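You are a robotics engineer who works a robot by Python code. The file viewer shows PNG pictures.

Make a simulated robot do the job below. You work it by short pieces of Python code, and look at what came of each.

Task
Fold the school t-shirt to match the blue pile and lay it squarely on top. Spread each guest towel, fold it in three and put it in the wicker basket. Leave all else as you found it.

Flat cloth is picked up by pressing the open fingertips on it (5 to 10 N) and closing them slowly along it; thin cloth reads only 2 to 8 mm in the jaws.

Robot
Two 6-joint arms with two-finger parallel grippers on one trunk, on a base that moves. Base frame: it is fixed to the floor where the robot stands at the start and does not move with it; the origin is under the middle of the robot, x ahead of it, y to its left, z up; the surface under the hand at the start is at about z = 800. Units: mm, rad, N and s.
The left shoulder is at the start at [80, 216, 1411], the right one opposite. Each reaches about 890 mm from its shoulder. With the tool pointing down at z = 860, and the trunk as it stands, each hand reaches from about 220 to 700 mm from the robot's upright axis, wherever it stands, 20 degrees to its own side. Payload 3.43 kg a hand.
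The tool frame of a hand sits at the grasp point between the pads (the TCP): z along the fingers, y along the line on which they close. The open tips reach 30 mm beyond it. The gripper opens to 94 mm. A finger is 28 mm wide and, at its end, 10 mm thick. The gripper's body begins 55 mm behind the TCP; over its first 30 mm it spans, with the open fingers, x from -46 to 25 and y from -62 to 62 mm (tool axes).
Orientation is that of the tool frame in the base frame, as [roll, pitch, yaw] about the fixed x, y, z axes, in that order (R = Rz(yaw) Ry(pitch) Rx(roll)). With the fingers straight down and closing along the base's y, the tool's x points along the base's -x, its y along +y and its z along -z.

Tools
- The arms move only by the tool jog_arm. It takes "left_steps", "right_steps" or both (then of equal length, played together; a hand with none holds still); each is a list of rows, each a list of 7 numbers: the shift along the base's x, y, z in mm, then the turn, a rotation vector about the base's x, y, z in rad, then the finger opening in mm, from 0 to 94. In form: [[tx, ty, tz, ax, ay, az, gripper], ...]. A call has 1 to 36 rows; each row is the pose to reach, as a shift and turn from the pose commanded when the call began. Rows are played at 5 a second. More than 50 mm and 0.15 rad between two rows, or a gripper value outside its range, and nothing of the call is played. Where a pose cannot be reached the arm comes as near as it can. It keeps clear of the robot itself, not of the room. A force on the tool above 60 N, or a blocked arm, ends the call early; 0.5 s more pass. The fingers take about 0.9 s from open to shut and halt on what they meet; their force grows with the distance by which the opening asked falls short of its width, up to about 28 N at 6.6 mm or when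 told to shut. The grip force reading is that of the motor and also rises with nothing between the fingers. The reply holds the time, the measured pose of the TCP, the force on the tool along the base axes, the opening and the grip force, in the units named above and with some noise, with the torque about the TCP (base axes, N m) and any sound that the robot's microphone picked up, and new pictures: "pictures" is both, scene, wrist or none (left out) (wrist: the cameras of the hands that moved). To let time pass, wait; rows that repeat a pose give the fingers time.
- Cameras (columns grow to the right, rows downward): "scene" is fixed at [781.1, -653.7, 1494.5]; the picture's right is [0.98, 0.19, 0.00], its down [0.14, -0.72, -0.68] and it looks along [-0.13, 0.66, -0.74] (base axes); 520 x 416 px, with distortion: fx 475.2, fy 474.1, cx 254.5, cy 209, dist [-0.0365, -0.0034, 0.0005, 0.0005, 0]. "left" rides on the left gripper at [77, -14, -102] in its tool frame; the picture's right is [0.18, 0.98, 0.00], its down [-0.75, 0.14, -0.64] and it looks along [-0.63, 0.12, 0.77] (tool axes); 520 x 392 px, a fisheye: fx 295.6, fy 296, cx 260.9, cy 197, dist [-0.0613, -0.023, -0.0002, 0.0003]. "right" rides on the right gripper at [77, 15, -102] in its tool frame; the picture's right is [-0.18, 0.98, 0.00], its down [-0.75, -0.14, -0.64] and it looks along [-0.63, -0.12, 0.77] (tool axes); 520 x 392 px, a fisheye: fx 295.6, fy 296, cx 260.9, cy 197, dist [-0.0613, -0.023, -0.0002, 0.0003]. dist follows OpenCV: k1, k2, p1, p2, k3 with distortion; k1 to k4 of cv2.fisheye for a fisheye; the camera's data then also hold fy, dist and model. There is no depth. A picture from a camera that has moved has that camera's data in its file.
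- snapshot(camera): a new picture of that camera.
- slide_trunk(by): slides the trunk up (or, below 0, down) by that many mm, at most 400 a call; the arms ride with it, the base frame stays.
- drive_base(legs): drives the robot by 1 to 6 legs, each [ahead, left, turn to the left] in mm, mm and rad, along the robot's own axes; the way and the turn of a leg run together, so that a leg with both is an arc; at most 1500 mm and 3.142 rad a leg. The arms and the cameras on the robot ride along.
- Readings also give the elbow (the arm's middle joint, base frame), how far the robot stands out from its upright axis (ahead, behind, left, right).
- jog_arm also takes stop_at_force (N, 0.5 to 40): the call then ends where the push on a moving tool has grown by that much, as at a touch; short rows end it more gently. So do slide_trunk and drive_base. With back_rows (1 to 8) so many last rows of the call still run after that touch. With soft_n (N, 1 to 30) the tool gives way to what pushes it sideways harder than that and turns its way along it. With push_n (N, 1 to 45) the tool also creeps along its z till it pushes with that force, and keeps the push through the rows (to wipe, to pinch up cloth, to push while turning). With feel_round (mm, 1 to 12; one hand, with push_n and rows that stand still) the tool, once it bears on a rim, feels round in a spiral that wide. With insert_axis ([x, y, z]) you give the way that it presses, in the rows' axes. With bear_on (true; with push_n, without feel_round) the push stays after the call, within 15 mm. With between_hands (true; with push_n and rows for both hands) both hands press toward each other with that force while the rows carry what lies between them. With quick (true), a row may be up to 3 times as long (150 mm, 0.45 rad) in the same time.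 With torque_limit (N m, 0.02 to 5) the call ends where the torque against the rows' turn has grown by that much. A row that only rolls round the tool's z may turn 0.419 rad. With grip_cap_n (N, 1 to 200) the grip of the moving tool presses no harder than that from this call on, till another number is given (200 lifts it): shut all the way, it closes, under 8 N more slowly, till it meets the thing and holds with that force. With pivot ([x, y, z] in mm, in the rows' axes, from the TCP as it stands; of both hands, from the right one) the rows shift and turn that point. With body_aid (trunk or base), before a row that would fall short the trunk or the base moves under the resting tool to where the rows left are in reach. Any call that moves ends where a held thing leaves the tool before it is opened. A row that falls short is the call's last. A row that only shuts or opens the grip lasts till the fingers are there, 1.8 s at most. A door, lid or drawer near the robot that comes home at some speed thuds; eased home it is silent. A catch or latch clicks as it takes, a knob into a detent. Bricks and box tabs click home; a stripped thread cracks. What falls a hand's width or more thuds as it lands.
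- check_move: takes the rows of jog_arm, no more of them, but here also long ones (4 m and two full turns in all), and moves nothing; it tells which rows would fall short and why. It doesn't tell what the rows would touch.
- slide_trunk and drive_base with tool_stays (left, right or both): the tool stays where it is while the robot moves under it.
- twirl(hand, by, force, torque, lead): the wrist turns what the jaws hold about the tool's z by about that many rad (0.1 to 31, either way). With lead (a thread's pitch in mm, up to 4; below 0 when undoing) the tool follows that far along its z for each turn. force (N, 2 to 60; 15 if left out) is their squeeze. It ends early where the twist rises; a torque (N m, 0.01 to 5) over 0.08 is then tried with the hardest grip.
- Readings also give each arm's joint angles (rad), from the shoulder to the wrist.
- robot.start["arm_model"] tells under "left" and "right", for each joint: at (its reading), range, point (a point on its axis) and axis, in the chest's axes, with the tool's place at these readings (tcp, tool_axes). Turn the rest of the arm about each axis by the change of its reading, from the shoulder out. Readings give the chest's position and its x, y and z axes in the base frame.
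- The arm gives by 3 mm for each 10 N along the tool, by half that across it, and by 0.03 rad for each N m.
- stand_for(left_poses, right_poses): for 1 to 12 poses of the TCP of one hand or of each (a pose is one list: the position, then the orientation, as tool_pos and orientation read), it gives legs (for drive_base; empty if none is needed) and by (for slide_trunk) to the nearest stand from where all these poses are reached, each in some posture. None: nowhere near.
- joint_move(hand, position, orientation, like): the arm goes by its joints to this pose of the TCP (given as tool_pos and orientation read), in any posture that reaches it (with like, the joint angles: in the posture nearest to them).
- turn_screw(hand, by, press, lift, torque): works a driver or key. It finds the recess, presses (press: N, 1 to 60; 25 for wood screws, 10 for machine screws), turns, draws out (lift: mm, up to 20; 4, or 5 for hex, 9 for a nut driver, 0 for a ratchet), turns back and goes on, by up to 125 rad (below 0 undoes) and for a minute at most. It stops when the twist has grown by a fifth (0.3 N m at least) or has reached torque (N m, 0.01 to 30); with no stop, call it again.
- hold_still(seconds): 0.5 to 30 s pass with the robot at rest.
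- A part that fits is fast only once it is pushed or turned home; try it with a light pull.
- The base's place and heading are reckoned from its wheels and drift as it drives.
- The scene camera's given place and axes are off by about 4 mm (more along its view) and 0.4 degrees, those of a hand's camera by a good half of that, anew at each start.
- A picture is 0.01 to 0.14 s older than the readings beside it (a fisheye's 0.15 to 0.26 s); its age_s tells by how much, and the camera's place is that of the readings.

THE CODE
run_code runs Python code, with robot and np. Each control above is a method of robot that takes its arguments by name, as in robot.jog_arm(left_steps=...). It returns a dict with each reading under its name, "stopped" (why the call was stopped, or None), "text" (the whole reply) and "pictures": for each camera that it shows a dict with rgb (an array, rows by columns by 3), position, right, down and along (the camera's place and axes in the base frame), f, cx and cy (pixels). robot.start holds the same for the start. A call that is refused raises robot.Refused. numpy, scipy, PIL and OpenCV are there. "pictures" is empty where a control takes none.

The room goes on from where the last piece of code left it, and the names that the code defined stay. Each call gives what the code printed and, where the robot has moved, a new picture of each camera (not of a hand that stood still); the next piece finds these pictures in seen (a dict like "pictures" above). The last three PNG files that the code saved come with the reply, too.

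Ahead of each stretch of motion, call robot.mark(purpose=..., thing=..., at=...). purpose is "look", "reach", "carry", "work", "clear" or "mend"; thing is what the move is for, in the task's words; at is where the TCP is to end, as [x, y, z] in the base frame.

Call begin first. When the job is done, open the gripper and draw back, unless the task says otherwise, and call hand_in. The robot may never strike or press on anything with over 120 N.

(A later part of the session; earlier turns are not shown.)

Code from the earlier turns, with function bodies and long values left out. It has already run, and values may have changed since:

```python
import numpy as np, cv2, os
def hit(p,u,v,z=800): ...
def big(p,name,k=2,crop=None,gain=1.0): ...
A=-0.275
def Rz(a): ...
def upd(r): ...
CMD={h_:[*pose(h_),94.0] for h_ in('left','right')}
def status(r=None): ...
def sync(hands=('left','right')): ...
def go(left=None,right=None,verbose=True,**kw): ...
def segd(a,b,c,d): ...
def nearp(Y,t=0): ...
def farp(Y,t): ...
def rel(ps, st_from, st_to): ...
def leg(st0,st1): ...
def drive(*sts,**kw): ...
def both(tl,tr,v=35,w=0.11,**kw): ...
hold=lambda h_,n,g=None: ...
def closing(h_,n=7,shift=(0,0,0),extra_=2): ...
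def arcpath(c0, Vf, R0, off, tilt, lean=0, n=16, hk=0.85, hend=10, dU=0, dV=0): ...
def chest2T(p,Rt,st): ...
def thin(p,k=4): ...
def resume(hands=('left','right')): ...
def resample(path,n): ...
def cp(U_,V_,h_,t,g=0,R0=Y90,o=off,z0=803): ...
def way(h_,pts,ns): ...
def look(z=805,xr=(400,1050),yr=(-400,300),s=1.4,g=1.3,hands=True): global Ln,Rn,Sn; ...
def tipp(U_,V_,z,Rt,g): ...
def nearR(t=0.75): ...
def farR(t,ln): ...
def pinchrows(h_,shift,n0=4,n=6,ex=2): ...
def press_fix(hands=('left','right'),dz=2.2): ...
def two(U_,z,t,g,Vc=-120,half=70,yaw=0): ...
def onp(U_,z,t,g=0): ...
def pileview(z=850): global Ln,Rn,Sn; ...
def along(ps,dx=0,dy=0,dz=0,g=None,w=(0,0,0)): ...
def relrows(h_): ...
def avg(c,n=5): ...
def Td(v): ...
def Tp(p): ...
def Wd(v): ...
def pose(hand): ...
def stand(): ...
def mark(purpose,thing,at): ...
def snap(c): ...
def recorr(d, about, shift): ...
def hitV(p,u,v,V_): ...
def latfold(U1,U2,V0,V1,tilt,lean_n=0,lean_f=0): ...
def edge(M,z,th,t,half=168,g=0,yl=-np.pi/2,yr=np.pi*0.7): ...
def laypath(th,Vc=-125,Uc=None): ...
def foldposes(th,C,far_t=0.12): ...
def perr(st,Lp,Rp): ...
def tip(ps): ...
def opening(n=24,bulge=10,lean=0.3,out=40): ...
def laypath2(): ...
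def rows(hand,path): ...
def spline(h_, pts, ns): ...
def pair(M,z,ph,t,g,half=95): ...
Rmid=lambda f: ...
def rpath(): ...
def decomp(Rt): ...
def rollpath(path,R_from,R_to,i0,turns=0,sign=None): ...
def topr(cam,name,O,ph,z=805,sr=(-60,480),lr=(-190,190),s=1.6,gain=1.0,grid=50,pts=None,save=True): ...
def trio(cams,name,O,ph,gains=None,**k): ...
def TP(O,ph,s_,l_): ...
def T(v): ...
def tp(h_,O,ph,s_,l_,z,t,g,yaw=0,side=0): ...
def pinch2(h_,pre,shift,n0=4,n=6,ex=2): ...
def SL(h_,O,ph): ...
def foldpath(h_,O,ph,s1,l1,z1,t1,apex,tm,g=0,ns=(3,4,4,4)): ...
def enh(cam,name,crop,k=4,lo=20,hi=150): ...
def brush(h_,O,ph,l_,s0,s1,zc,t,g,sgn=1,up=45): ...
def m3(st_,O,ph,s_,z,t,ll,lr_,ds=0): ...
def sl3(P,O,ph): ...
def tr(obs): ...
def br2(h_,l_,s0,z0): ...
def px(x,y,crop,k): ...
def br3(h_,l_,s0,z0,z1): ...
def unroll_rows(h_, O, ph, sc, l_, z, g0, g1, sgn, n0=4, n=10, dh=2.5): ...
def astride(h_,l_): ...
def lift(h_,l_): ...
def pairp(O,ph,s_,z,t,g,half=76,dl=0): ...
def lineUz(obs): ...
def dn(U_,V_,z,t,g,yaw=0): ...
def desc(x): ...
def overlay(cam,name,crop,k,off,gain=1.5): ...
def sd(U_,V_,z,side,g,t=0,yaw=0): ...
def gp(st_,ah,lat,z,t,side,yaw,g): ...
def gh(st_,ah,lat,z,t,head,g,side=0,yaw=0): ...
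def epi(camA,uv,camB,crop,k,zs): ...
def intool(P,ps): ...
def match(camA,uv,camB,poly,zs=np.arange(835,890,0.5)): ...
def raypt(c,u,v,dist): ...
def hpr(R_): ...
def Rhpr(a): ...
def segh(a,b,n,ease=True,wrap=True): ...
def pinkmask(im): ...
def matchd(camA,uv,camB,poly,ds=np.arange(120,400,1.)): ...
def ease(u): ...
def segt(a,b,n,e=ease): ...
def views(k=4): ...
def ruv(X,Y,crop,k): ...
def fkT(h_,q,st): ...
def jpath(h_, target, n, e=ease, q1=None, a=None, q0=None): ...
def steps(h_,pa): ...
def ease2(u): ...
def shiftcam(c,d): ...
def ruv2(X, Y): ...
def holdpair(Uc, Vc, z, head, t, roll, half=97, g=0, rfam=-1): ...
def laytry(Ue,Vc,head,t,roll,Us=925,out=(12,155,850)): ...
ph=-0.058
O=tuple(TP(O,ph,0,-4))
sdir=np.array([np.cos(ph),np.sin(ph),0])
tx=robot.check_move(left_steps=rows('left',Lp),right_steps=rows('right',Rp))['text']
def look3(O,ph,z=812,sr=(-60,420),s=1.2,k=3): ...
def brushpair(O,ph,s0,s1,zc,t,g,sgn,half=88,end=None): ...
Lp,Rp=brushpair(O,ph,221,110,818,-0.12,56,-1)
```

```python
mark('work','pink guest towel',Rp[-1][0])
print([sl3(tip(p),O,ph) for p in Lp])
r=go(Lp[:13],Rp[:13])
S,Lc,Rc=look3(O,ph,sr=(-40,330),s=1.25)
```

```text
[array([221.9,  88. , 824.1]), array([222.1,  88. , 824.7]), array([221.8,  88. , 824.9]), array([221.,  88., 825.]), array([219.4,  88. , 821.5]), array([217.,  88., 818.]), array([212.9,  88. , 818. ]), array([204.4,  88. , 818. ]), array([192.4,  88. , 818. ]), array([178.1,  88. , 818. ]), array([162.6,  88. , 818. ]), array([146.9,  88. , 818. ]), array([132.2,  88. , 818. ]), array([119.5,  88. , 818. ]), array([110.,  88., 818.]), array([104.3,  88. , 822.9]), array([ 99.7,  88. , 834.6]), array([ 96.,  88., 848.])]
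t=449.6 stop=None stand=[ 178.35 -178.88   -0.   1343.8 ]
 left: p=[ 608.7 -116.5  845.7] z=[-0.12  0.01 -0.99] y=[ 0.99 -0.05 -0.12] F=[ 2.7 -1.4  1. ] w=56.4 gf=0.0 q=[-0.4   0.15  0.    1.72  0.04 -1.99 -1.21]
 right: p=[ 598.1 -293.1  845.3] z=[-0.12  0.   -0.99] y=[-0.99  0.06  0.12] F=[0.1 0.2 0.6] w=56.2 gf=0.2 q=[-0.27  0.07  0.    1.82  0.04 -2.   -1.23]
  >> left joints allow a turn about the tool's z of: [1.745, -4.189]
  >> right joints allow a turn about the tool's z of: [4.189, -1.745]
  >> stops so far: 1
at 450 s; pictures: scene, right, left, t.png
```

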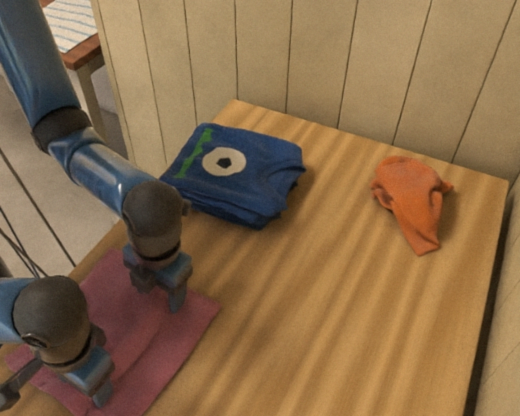

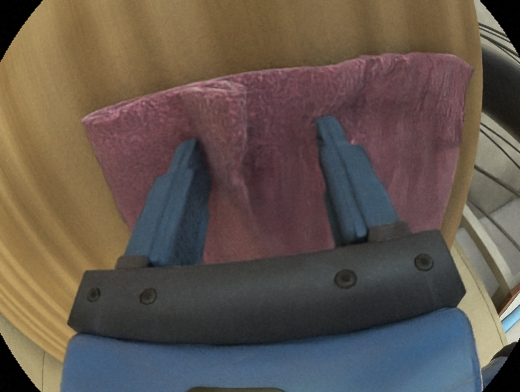

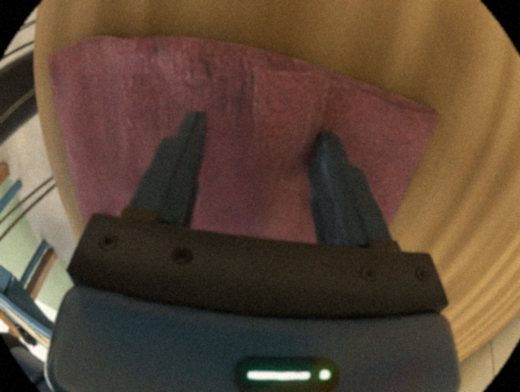

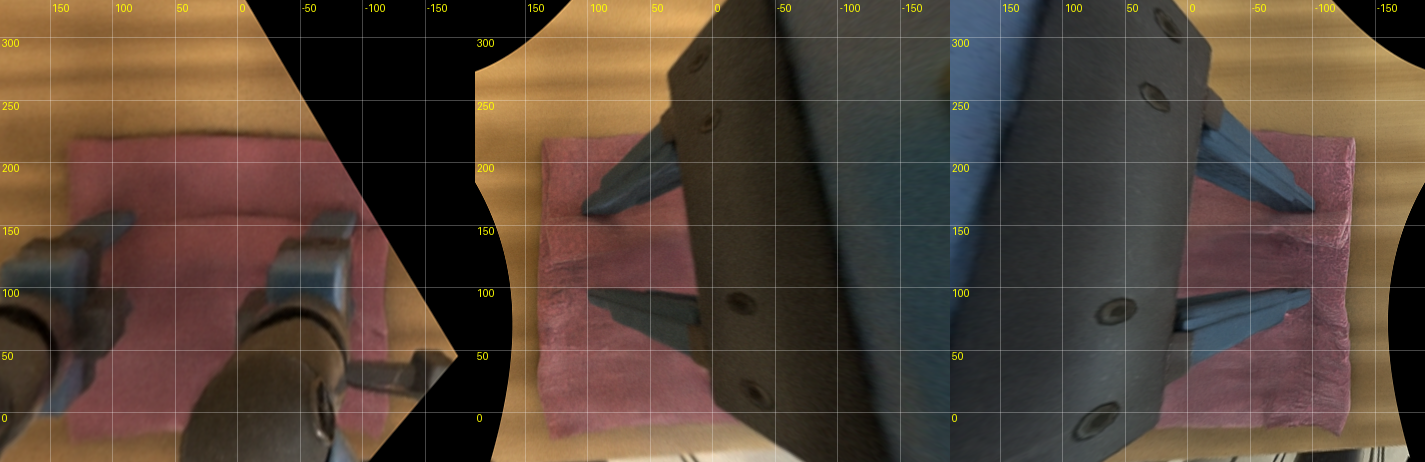

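```python
S=avg('scene',6);Lc=avg('left',6);Rc=avg('right',6)
big(Rc,'r.png',2.5,(60,30,490,240),1.4)
big(Lc,'l.png',2.5,(30,20,460,230),1.8)
big(S,'s.png',4,(0,230,240,416),1.3)
```

```text
at 450 s; pictures: r.png, l.png, s.png
```

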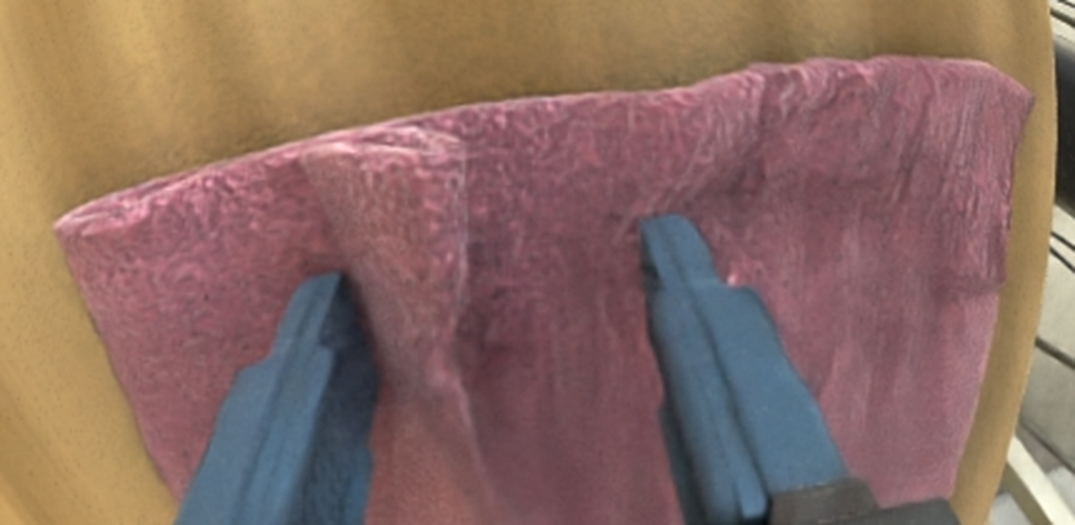

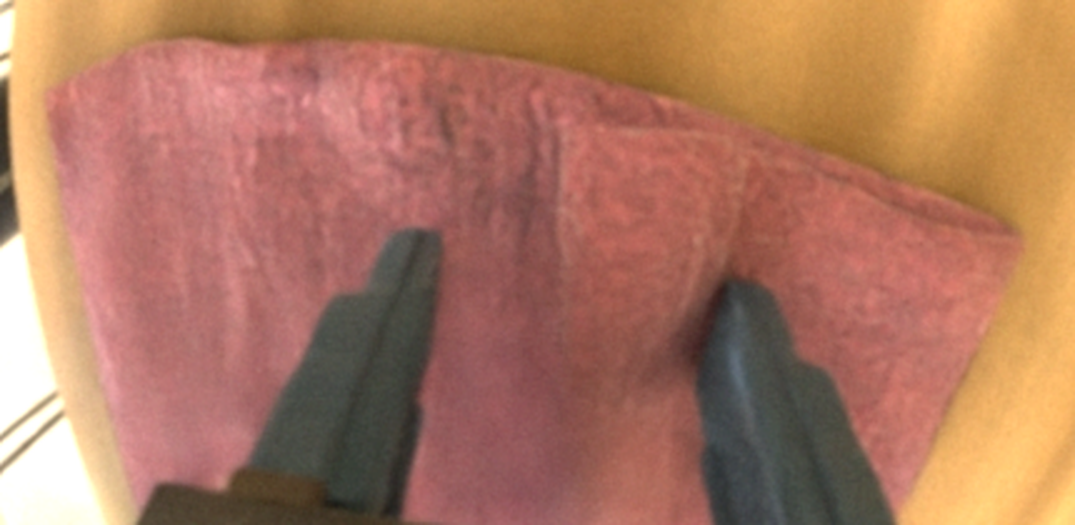

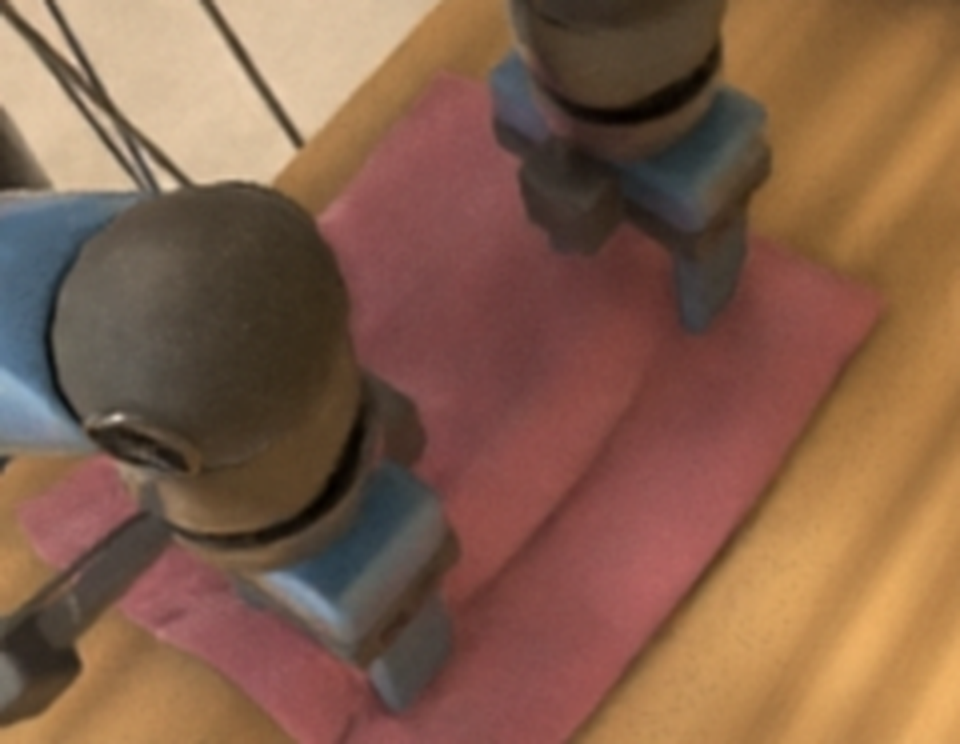

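```python
mark('mend','pink guest towel',tp('right',O,ph,50,-88,852,-0.05,56)[0])
r=upd(robot.slide_trunk(by=62,tool_stays='both'));sync();status()
for h_ in CMD: CMD[h_][2]=56
print(SL('left',O,ph),SL('right',O,ph))
arc=[(126,826,-0.13),(115,836,-0.14),(97,843,-0.14),(72,845,-0.1),(52,852,-0.03)]
Lp=spline('left',[tp('left',O,ph,s_,88,z,t,56) for s_,z,t in arc],[2,2,2,2,2]);Rp=spline('right',[tp('right',O,ph,s_,-88,z,t,56) for s_,z,t in arc],[2,2,2,2,2])
tx=robot.check_move(left_steps=rows('left',Lp),right_steps=rows('right',Rp))['text'];print(tx)
assert tx.startswith('every')
r=go(Lp,Rp)
S,Lc,Rc=look3(O,ph,sr=(-40,330),s=1.25)
```

```text
t=451.2 stop=None stand=[ 178.35 -178.88   -0.   1404.6 ]
 left: p=[ 608.9 -117.1  845.2] z=[-0.12  0.01 -0.99] y=[ 0.99 -0.05 -0.12] F=[ 2.4 -0.6  2.1] w=56.4 gf=0.2 q=[-0.4   0.13  0.    1.55  0.04 -1.8  -1.22]
 right: p=[ 598.1 -293.3  846. ] z=[-0.12  0.   -0.99] y=[-0.99  0.06  0.12] F=[0.8 0.1 0.5] w=56.2 gf=0.1 q=[-0.27  0.05  0.    1.65  0.04 -1.82 -1.24]
[130.5900195   87.8710948  815.42896962] [130.00314483 -88.88726786 816.22552437]
every row is in reach
t=453.8 stop=None stand=[ 178.35 -178.88   -0.   1404.5 ]
 left: p=[ 528.  -111.7  882.5] z=[-0.03  0.   -1.  ] y=[ 1.   -0.05 -0.03] F=[ 1.4  0.3 -0.5] w=56.4 gf=0.1 q=[-0.5  -0.12  0.    1.95  0.02 -1.87 -1.11]
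 right: p=[ 518.3 -288.1  882.6] z=[-0.03  0.01 -1.  ] y=[-1.    0.06  0.03] F=[ 0.2 -0.8 -0.5] w=56.2 gf=0.0 q=[-0.37 -0.19  0.    2.02  0.02 -1.86 -1.14]
  >> left joints allow a turn about the tool's z of: [1.745, -4.014]
  >> right joints allow a turn about the tool's z of: [4.014, -1.745]
  >> stops so far: 1
at 454 s; pictures: scene, right, left, t.png
```

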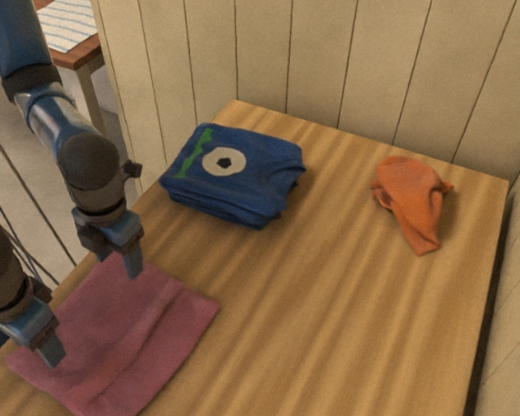

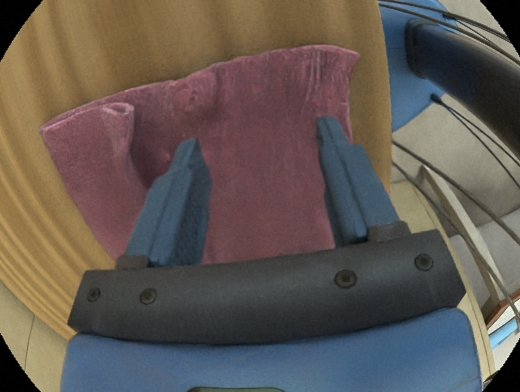

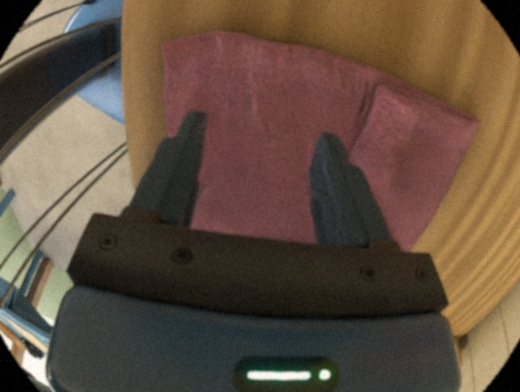

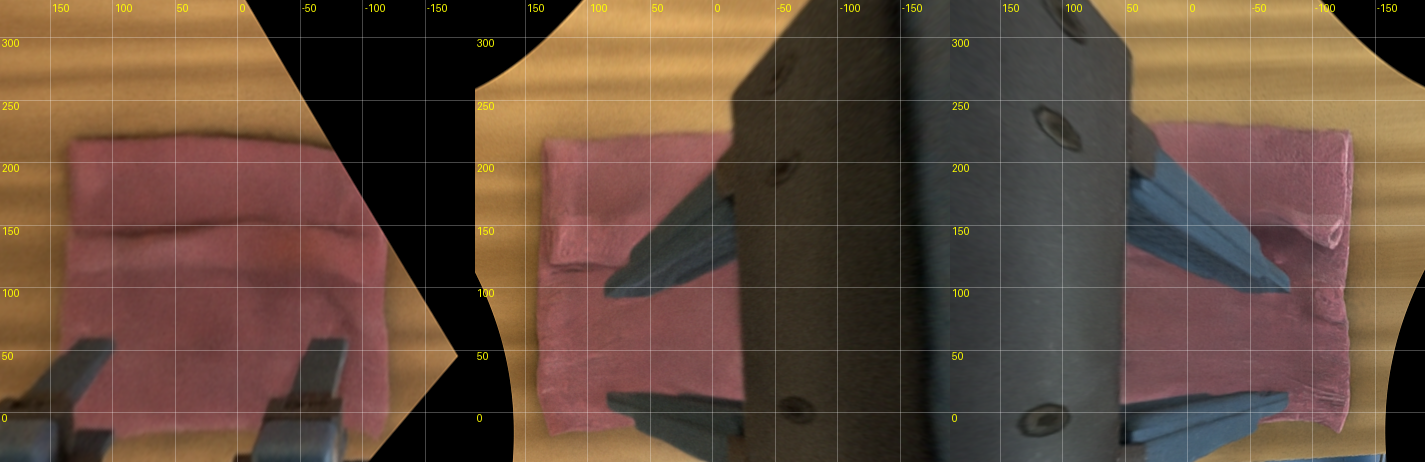

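```python
S=avg('scene',6);Lc=avg('left',6);Rc=avg('right',6)
big(Rc,'r.png',4,(30,50,280,260),1.4)
big(Lc,'l.png',4,(280,40,500,250),1.8)
big(S,'s.png',4,(0,230,240,416),1.3)
```

```text
at 454 s; pictures: r.png, l.png, s.png
```

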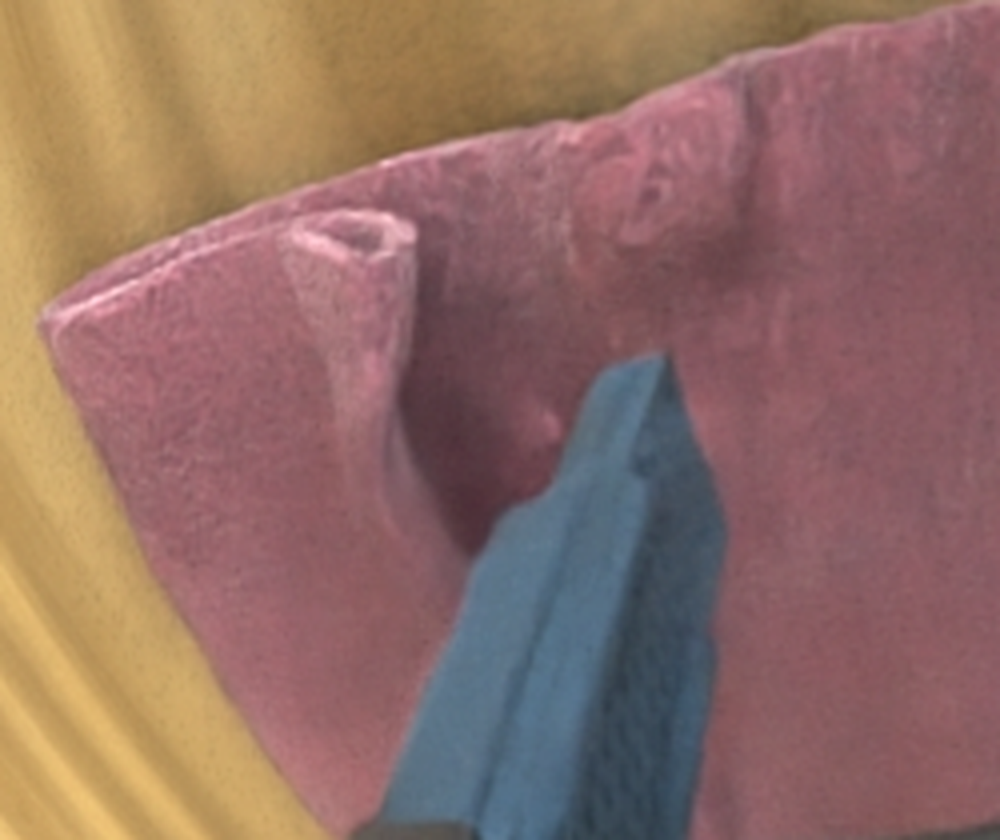

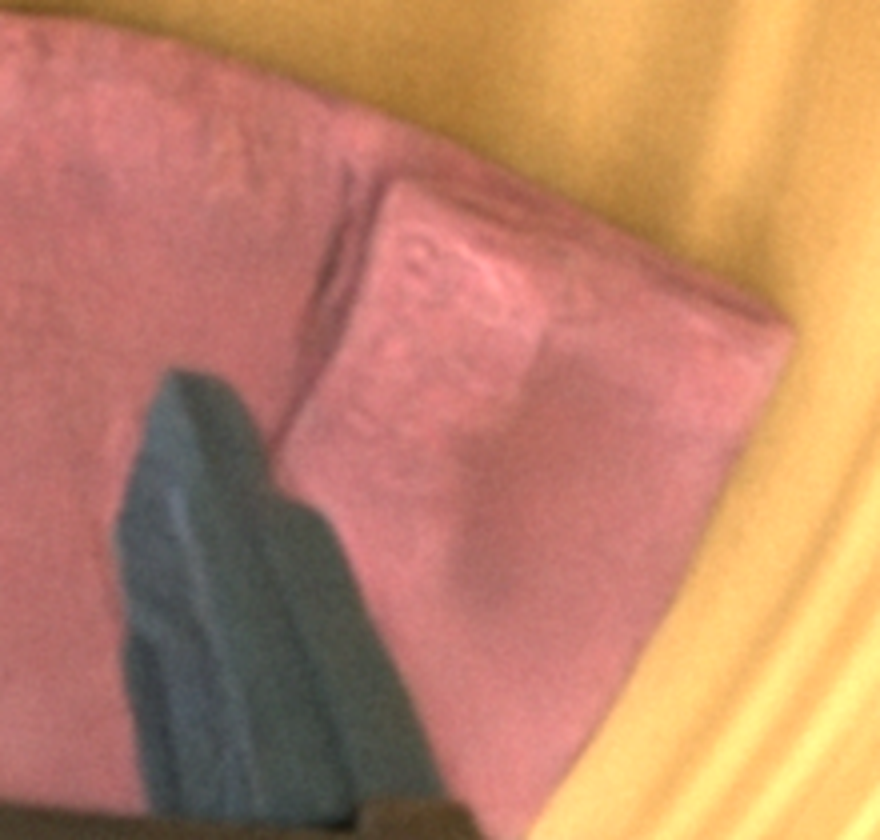

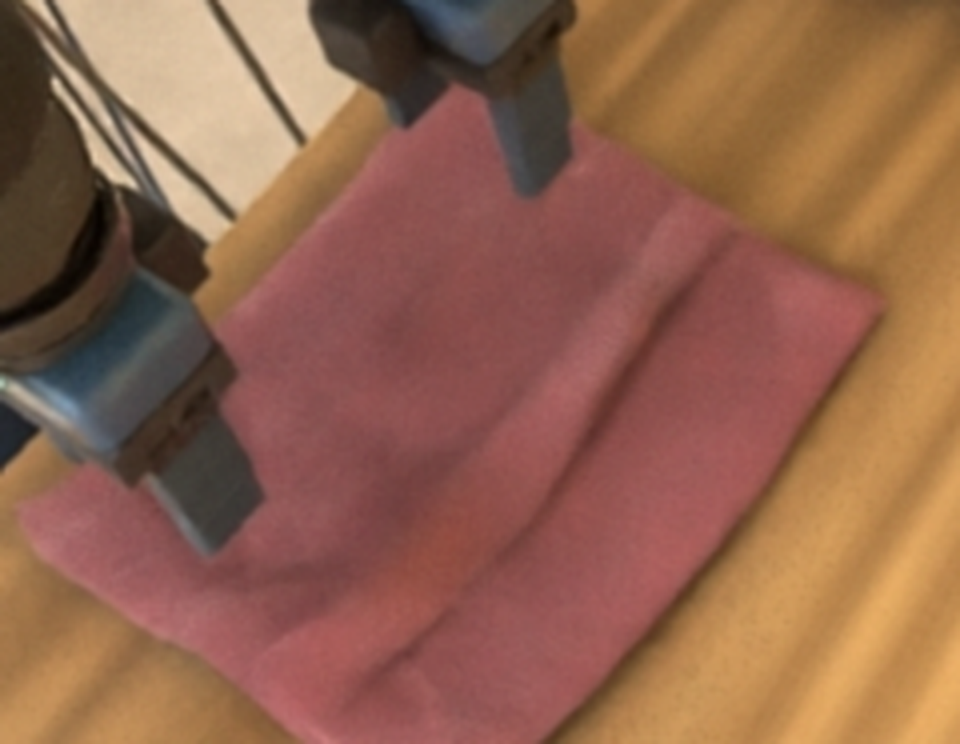

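```python
sync()
for h_ in CMD: CMD[h_][2]=56
W=[(130,868,0.05,64),(205,850,0.06,70),(213,820,0.06,70),(243,820,0.06,70)]
Lp=spline('left',[tp('left',O,ph,s_,80,z,t,g) for s_,z,t,g in W],[4,4,4,5]);Rp=spline('right',[tp('right',O,ph,s_,-80,z,t,g) for s_,z,t,g in W],[4,4,4,5])
tx=robot.check_move(left_steps=rows('left',Lp),right_steps=rows('right',Rp))['text'];print(tx)
assert tx.startswith('every')
mark('mend','pink guest towel',Rp[-1][0])
r=go(Lp,Rp)
print(sl3(tip(pose('left')),O,ph),sl3(tip(pose('right')),O,ph))
S,Lc,Rc=look3(O,ph,sr=(-40,330),s=1.25)
```

```text
Traceback (most recent call last):
  File "code218", line 5, in <module>
    tx=robot.check_move(left_steps=rows('left',Lp),right_steps=rows('right',Rp))['text'];print(tx)
                                   ~~~~^^^^^^^^^^^
  File "code92", line 3, in rows
    rr=[list(x) for x in _rows0(hand,path)]
                         ~~~~~~^^^^^^^^^^^
  File "code59", line 12, in rows
    return [[*map(float,Wd(np.asarray(p)-p0)),*map(float,Wd(Rot.from_matrix(Rt@R0.T).as_rotvec())),float(np.clip(g,0,94))] for p,Rt,g in path]
                        ~~^^^^^^^^^^^^^^^^^^
  File "code59", line 5, in Wd
    def Wd(v): return W(Rz(-CORR[0])@np.asarray(v,float))
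                      ~^^^^^^^^^^^^^^^^^^^^^^^^^^^^^^^^^^
TypeError: 'list' object is not callable
at 454 s; pictures: none, as the robot has not moved
```

```python
def W(v): return Rz(A)@np.asarray(v,float)
assert np.allclose(Td(Wd([1,2,3])),[1,2,3])
tx=robot.check_move(left_steps=rows('left',Lp),right_steps=rows('right',Rp))['text'];print(tx)
assert tx.startswith('every')
mark('mend','pink guest towel',Rp[-1][0])
r=go(Lp,Rp)
print(sl3(tip(pose('left')),O,ph),sl3(tip(pose('right')),O,ph))
S,Lc,Rc=look3(O,ph,sr=(-40,330),s=1.25)
```

```text
every row is in reach
t=457.7 stop=None stand=[ 178.35 -178.88   -0.   1404.5 ]
 left: p=[ 715.5 -131.2  849.8] z=[ 0.06  0.   -1.  ] y=[ 1.   -0.06  0.06] F=[ 1.3 -1.1  0. ] w=68.4 gf=0.1 q=[-0.37  0.33  0.    1.29 -0.02 -1.57 -1.26]
 right: p=[ 705.8 -290.6  849.4] z=[ 0.06 -0.01 -1.  ] y=[-1.    0.06 -0.06] F=[-0.5  0.2 -0.5] w=71.2 gf=0.0 q=[-0.24  0.25  0.    1.42 -0.02 -1.6  -1.28]
  >> left joints allow a turn about the tool's z of: [1.745, -4.189]
  >> right joints allow a turn about the tool's z of: [4.189, -1.571]
  >> stops so far: 1
[243.2  80.1 819.9] [242.9 -79.9 819.5]
at 458 s; pictures: scene, right, left, t.png
```

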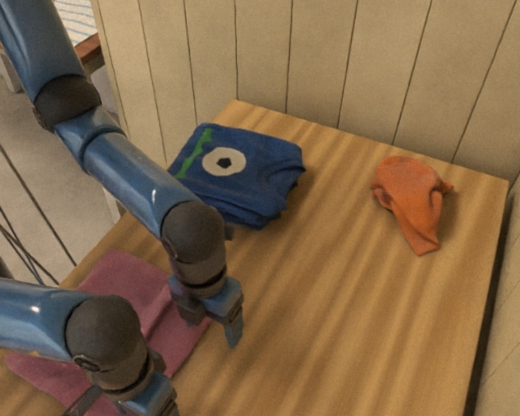

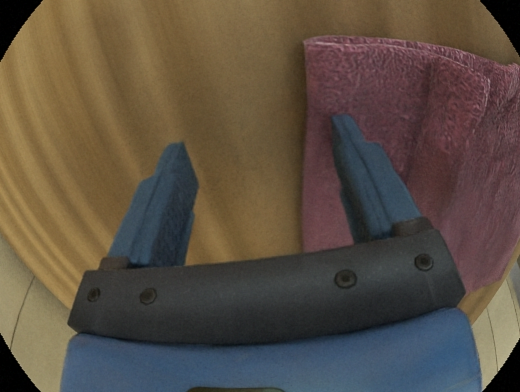

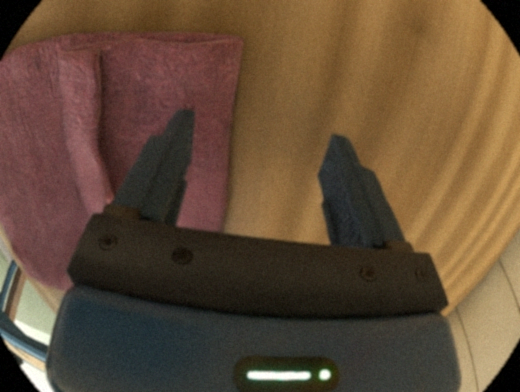

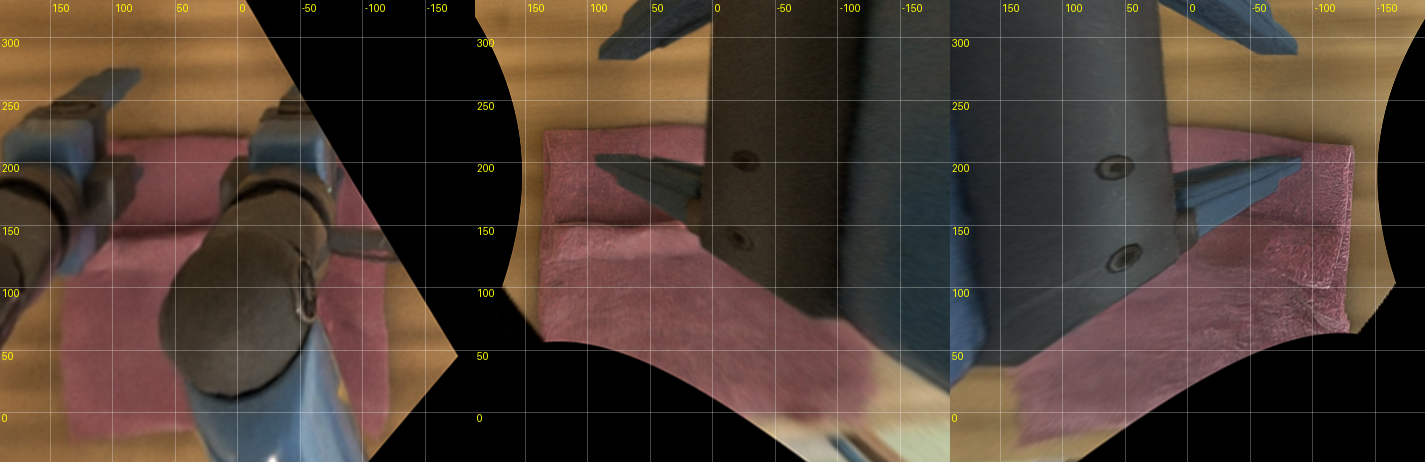

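```python
a=tp('left',O,ph,217,80,813,-0.14,52);b=tp('right',O,ph,211,-80,813,-0.14,52)
m1=tp('left',O,ph,221,80,823,-0.1,54);m2=tp('right',O,ph,215,-80,823,-0.1,54)
Lp=spline('left',[m1,a],[3,2]);Rp=spline('right',[m2,b],[3,2])
mark('mend','pink guest towel',b[0])
r=go(Lp,Rp,verbose=False)
r=go(pinch2('left',[0,0,0],-22*sdir,n0=6),pinch2('right',[0,0,0],-22*sdir,n0=6),push_n=6)
press_fix()
print(SL('left',O,ph),SL('right',O,ph))
S,Lc,Rc=look3(O,ph,z=808,sr=(-40,330),s=1.25)
```

```text
t=462.5 stop=None stand=[ 178.25 -178.9    -0.   1404.5 ]
 left: p=[ 671.6 -128.8  836.6] z=[-0.13  0.01 -0.99] y=[ 0.99 -0.06 -0.13] F=[ 1.8 -1.1  5.7] w=5.1 gf=27.9 q=[-0.37  0.32  0.    1.26  0.04 -1.71 -1.26]
 right: p=[ 657.2 -287.9  835.3] z=[-0.13  0.   -0.99] y=[-0.99  0.06  0.13] F=[2.5 0.8 5.3] w=8.8 gf=8.2 q=[-0.24  0.22  0.    1.4   0.04 -1.75 -1.27]
  >> left joints allow a turn about the tool's z of: [1.745, -4.189]
  >> right joints allow a turn about the tool's z of: [4.189, -1.745]
  >> stops so far: 1
[193.18343314  79.83332077 804.69121442] [188.23210223 -79.98224728 803.37433016]
at 463 s; pictures: scene, right, left, t.png
```

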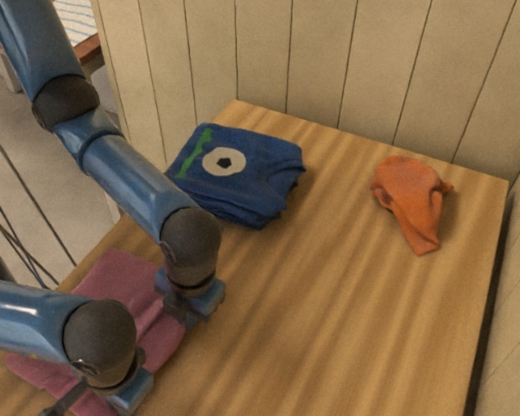

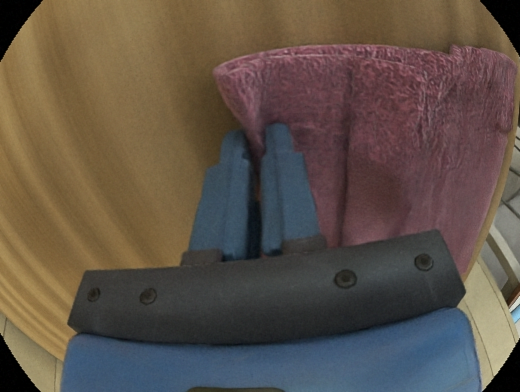

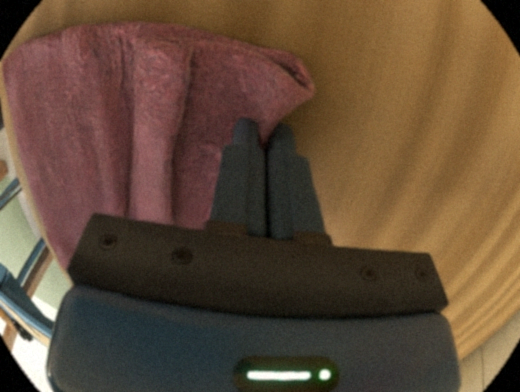

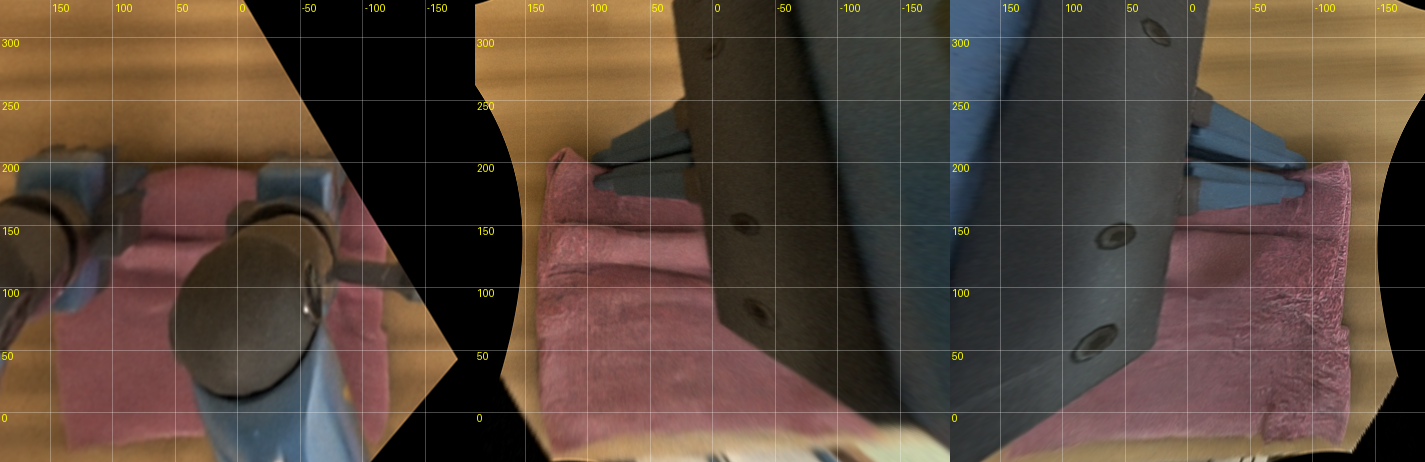

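```python
WP=[(188,845,-0.02),(160,930,0.3),(128,1020,0.58)]
Lp=spline('left',[tp('left',O,ph,s_,80,z,t,0) for s_,z,t in WP],[3,4,6]);Rp=spline('right',[tp('right',O,ph,s_,-80,z,t,0) for s_,z,t in WP],[3,4,6])
tx=robot.check_move(left_steps=rows('left',Lp),right_steps=rows('right',Rp))['text'];print(tx)
assert tx.startswith('every')
mark('mend','pink guest towel',Rp[-1][0])
r=go(Lp,Rp)
S=avg('scene',3);Lc=avg('left',3);Rc=avg('right',3)
big(S,'s.png',2);big(Lc,'l.png',2,gain=1.5);big(Rc,'r.png',2,gain=1.2)
```

```text
every row is in reach
t=466.3 stop=None stand=[ 178.25 -178.9    -0.   1404.5 ]
 left: p=[ 586.3 -122.8 1045.7] z=[ 0.54 -0.03 -0.84] y=[ 0.84 -0.05  0.54] F=[ 3.2 -1.3 -1.3] w=5.0 gf=28.3 q=[-0.63 -0.1   0.    2.38 -0.31 -1.78 -1.14]
 right: p=[ 576.  -282.8 1043.7] z=[ 0.54 -0.03 -0.84] y=[-0.84  0.05 -0.54] F=[-0.2 -0.8 -0.7] w=4.2 gf=27.7 q=[-0.52 -0.19  0.    2.46 -0.3  -1.76 -1.13]
  >> left joints allow a turn about the tool's z of: [1.745, -4.014]
  >> right joints allow a turn about the tool's z of: [4.014, -1.745]
  >> stops so far: 1
at 466 s; pictures: scene, right, left, s.png, l.png, r.png
```

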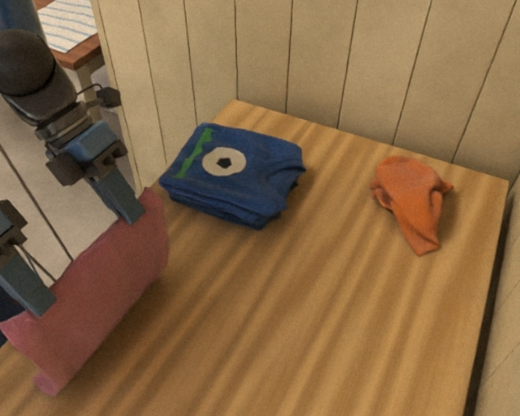

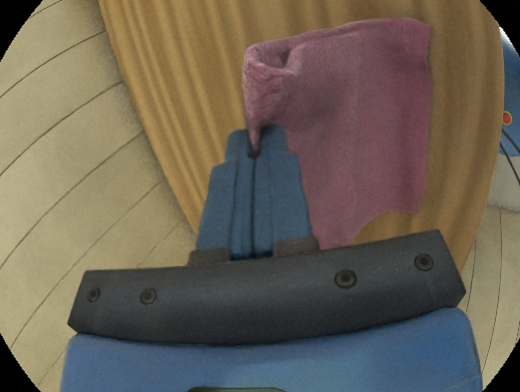

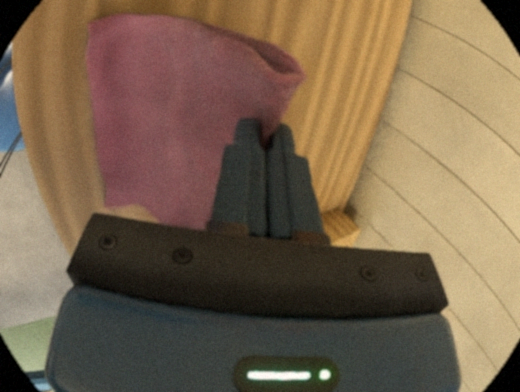

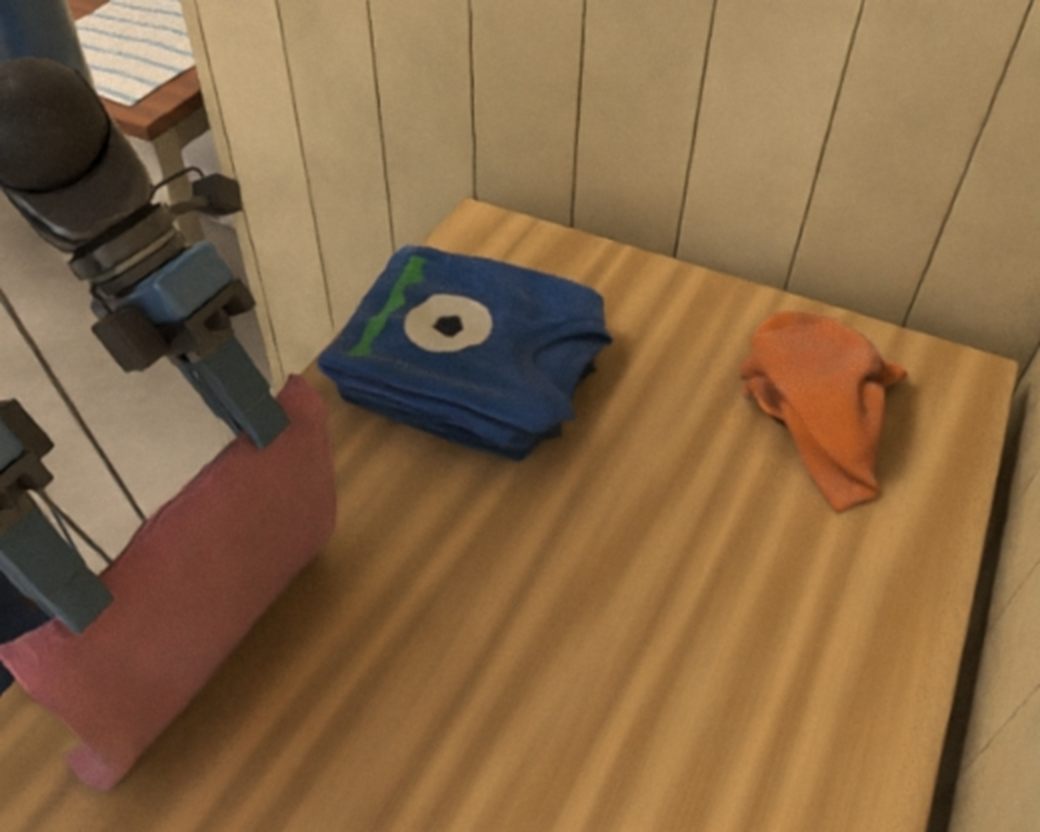

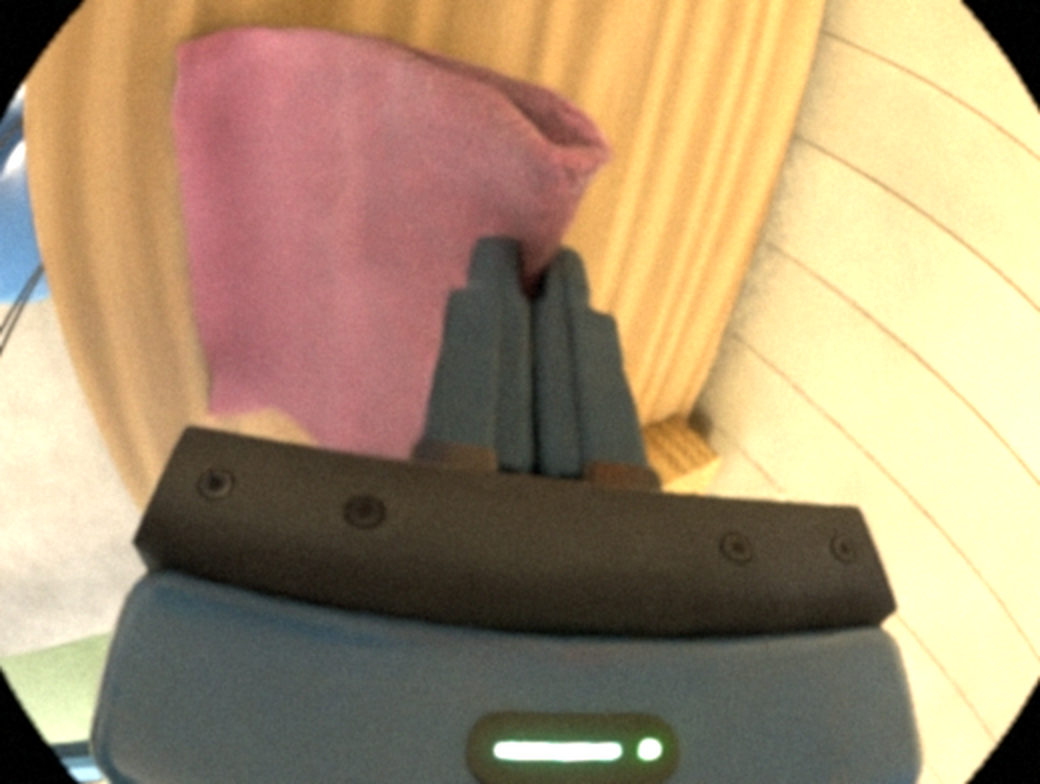

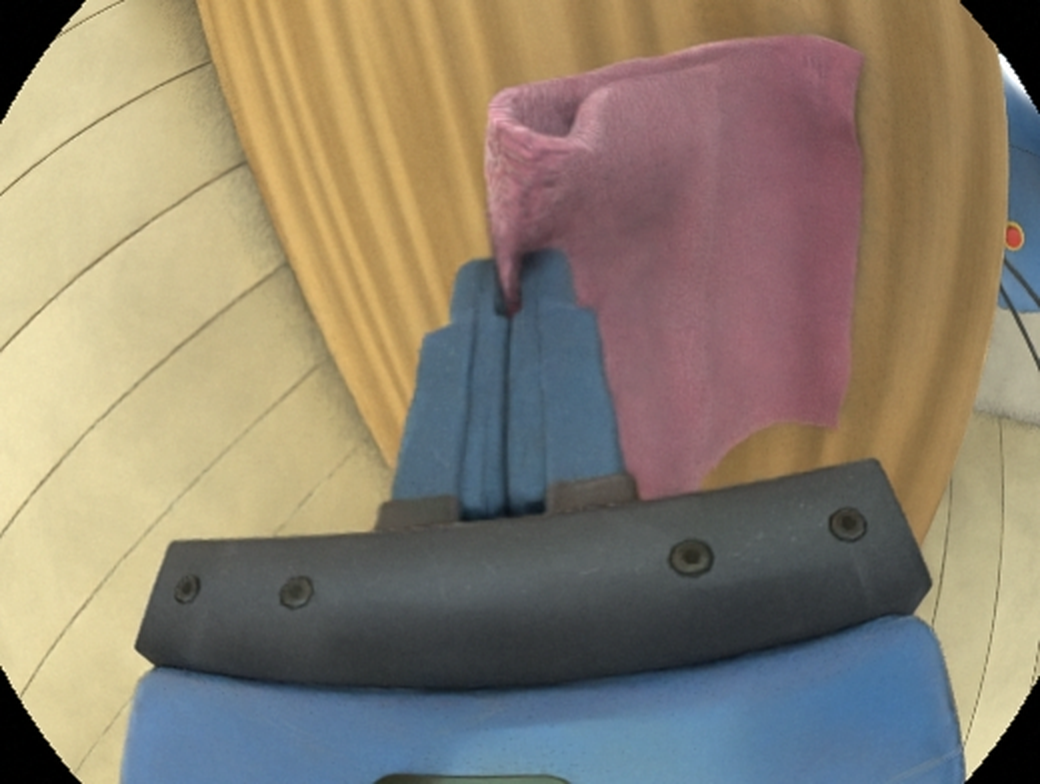

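```python
print(sl3(hit(Lc,90,25,804),O,ph),sl3(hit(Rc,432,27,804),O,ph))
WP=[(185,965,0.38),(255,885,0.12),(292,842,-0.03),(312,822,-0.08)]
Lp=spline('left',[tp('left',O,ph,s_,81,z,t,0) for s_,z,t in WP],[4,5,4,3]);Rp=spline('right',[tp('right',O,ph,s_-1,-81,z,t,0) for s_,z,t in WP],[4,5,4,3])
tx=robot.check_move(left_steps=rows('left',Lp),right_steps=rows('right',Rp))['text'];print(tx)
assert tx.startswith('every')
mark('mend','pink guest towel',Rp[-1][0])
r=go(Lp,Rp)
S,Lc,Rc=look3(O,ph,z=808,sr=(-20,380),s=1.25)
```

```text
[ 48.  126.8 804. ] [  46.7 -122.4  804. ]
every row is in reach
t=471.1 stop=None stand=[ 178.35 -178.88   -0.   1404.5 ]
 left: p=[ 788.5 -134.   853. ] z=[-0.08  0.   -1.  ] y=[ 1.   -0.06 -0.08] F=[ 0.9 -1.8  2. ] w=5.0 gf=28.2 q=[-0.3   0.71  0.    0.67  0.02 -1.45 -1.32]
 right: p=[ 777.2 -295.5  850.6] z=[-0.08  0.   -1.  ] y=[-1.    0.06  0.08] F=[-0.6  1.5  0.1] w=4.2 gf=28.0 q=[-0.18  0.58  0.    0.9   0.02 -1.56 -1.34]
  >> left joints allow a turn about the tool's z of: [1.571, -4.189]
  >> right joints allow a turn about the tool's z of: [4.189, -1.571]
  >> stops so far: 1
at 471 s; pictures: scene, right, left, t.png
```

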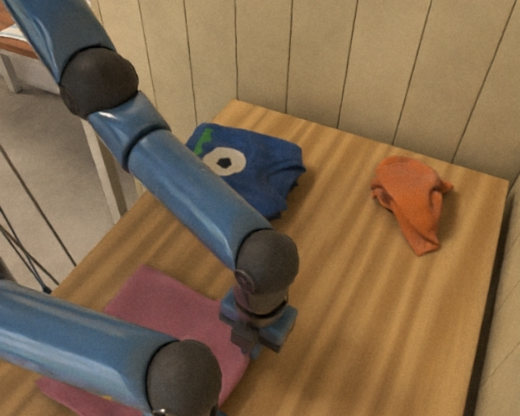

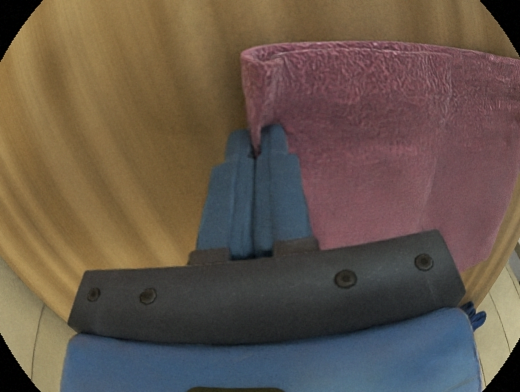

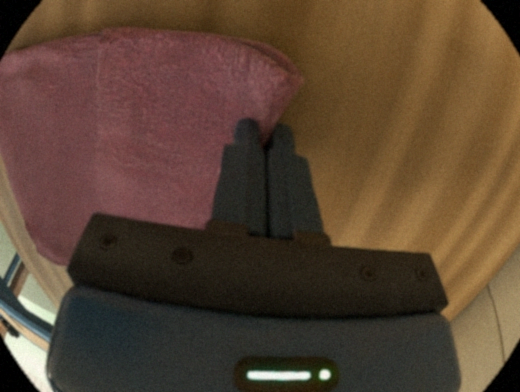

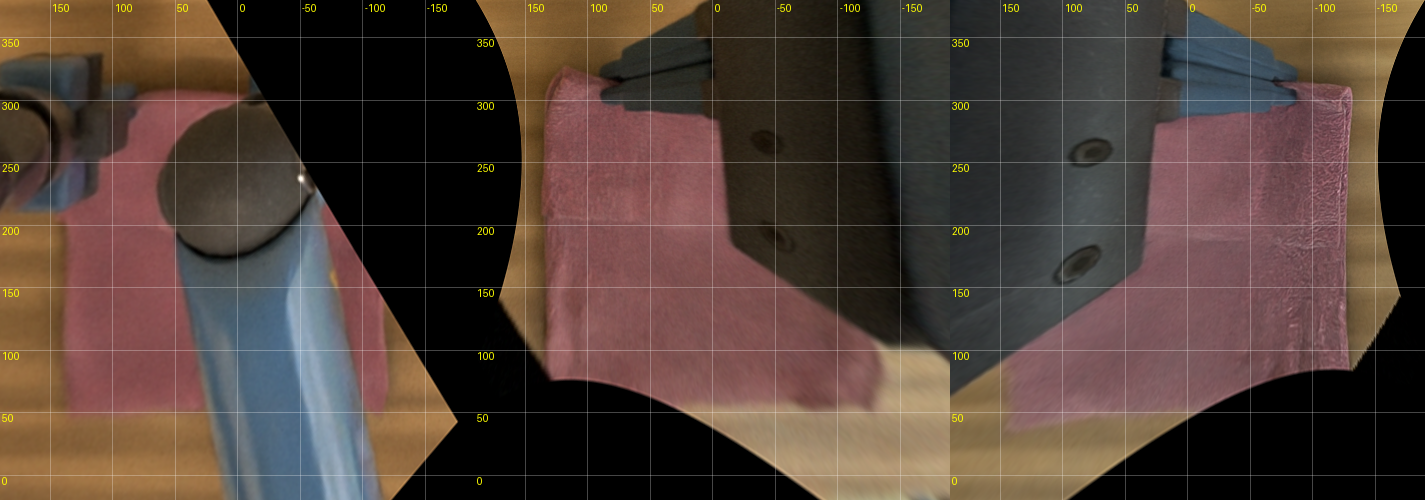

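```python
def relpath(h_,l_,sgn,s0,z0,t0,g=50):
    return [tp(h_,O,ph,s0+sgn*(g/2*u+6*u),l_,z0+1*u,t0*(1-u),g*u) for u in (0.25,0.5,0.75,1)]+[tp(h_,O,ph,s0+sgn*(g/2+9),l_,z0+3,0,g)]
Lr=relpath('left',81,1,312,822,-0.08);Rr=relpath('right',-81,1,311,822,-0.08)
WP=[(345,850,0.08,50),(290,890,0.2,48),(150,880,0.12,44),(92,845,0.02,44)]
def spline_from(a,pts,ns):
    sv=CMD['left'];CMD['left']=a
    try: return spline('left',pts,ns)
    finally: CMD['left']=sv
Lp=spline_from(Lr[-1],[tp('left',O,ph,s_,86,z,t,g) for s_,z,t,g in WP],[2,3,5,4]);Rp=spline_from(Rr[-1],[tp('right',O,ph,s_,-86,z,t,g) for s_,z,t,g in WP],[2,3,5,4])
tx=robot.check_move(left_steps=rows('left',Lr+Lp),right_steps=rows('right',Rr+Rp))['text'];print(tx)
assert tx.startswith('every')
mark('clear','pink guest towel',Rp[1][0])
r=go(Lr+Lp[:2],Rr+Rp[:2],verbose=False)
mark('reach','pink guest towel',Rp[-1][0])
r=go(Lp[2:],Rp[2:])
S,Lc,Rc=look3(O,ph,z=805,sr=(-20,380),s=1.25)
```

```text
every row is in reach
t=476.4 stop=None stand=[ 178.25 -178.9    -0.   1404.5 ]
 left: p=[ 566.4 -116.1  875.3] z=[ 0.02 -0.   -1.  ] y=[ 1.   -0.06  0.02] F=[ 0.4 -1.3  2.2] w=44.4 gf=0.2 q=[-0.47 -0.05  0.    1.86 -0.   -1.79 -1.15]
 right: p=[ 555.6 -287.7  874.1] z=[ 0.01 -0.01 -1.  ] y=[-1.    0.06 -0.01] F=[2.2 0.1 0.3] w=44.1 gf=0.1 q=[-0.35 -0.12  0.    1.93 -0.01 -1.8  -1.17]
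  >> left joints allow a turn about the tool's z of: [1.745, -4.014]
  >> right joints allow a turn about the tool's z of: [4.189, -1.745]
  >> stops so far: 1
at 476 s; pictures: scene, right, left, t.png
```

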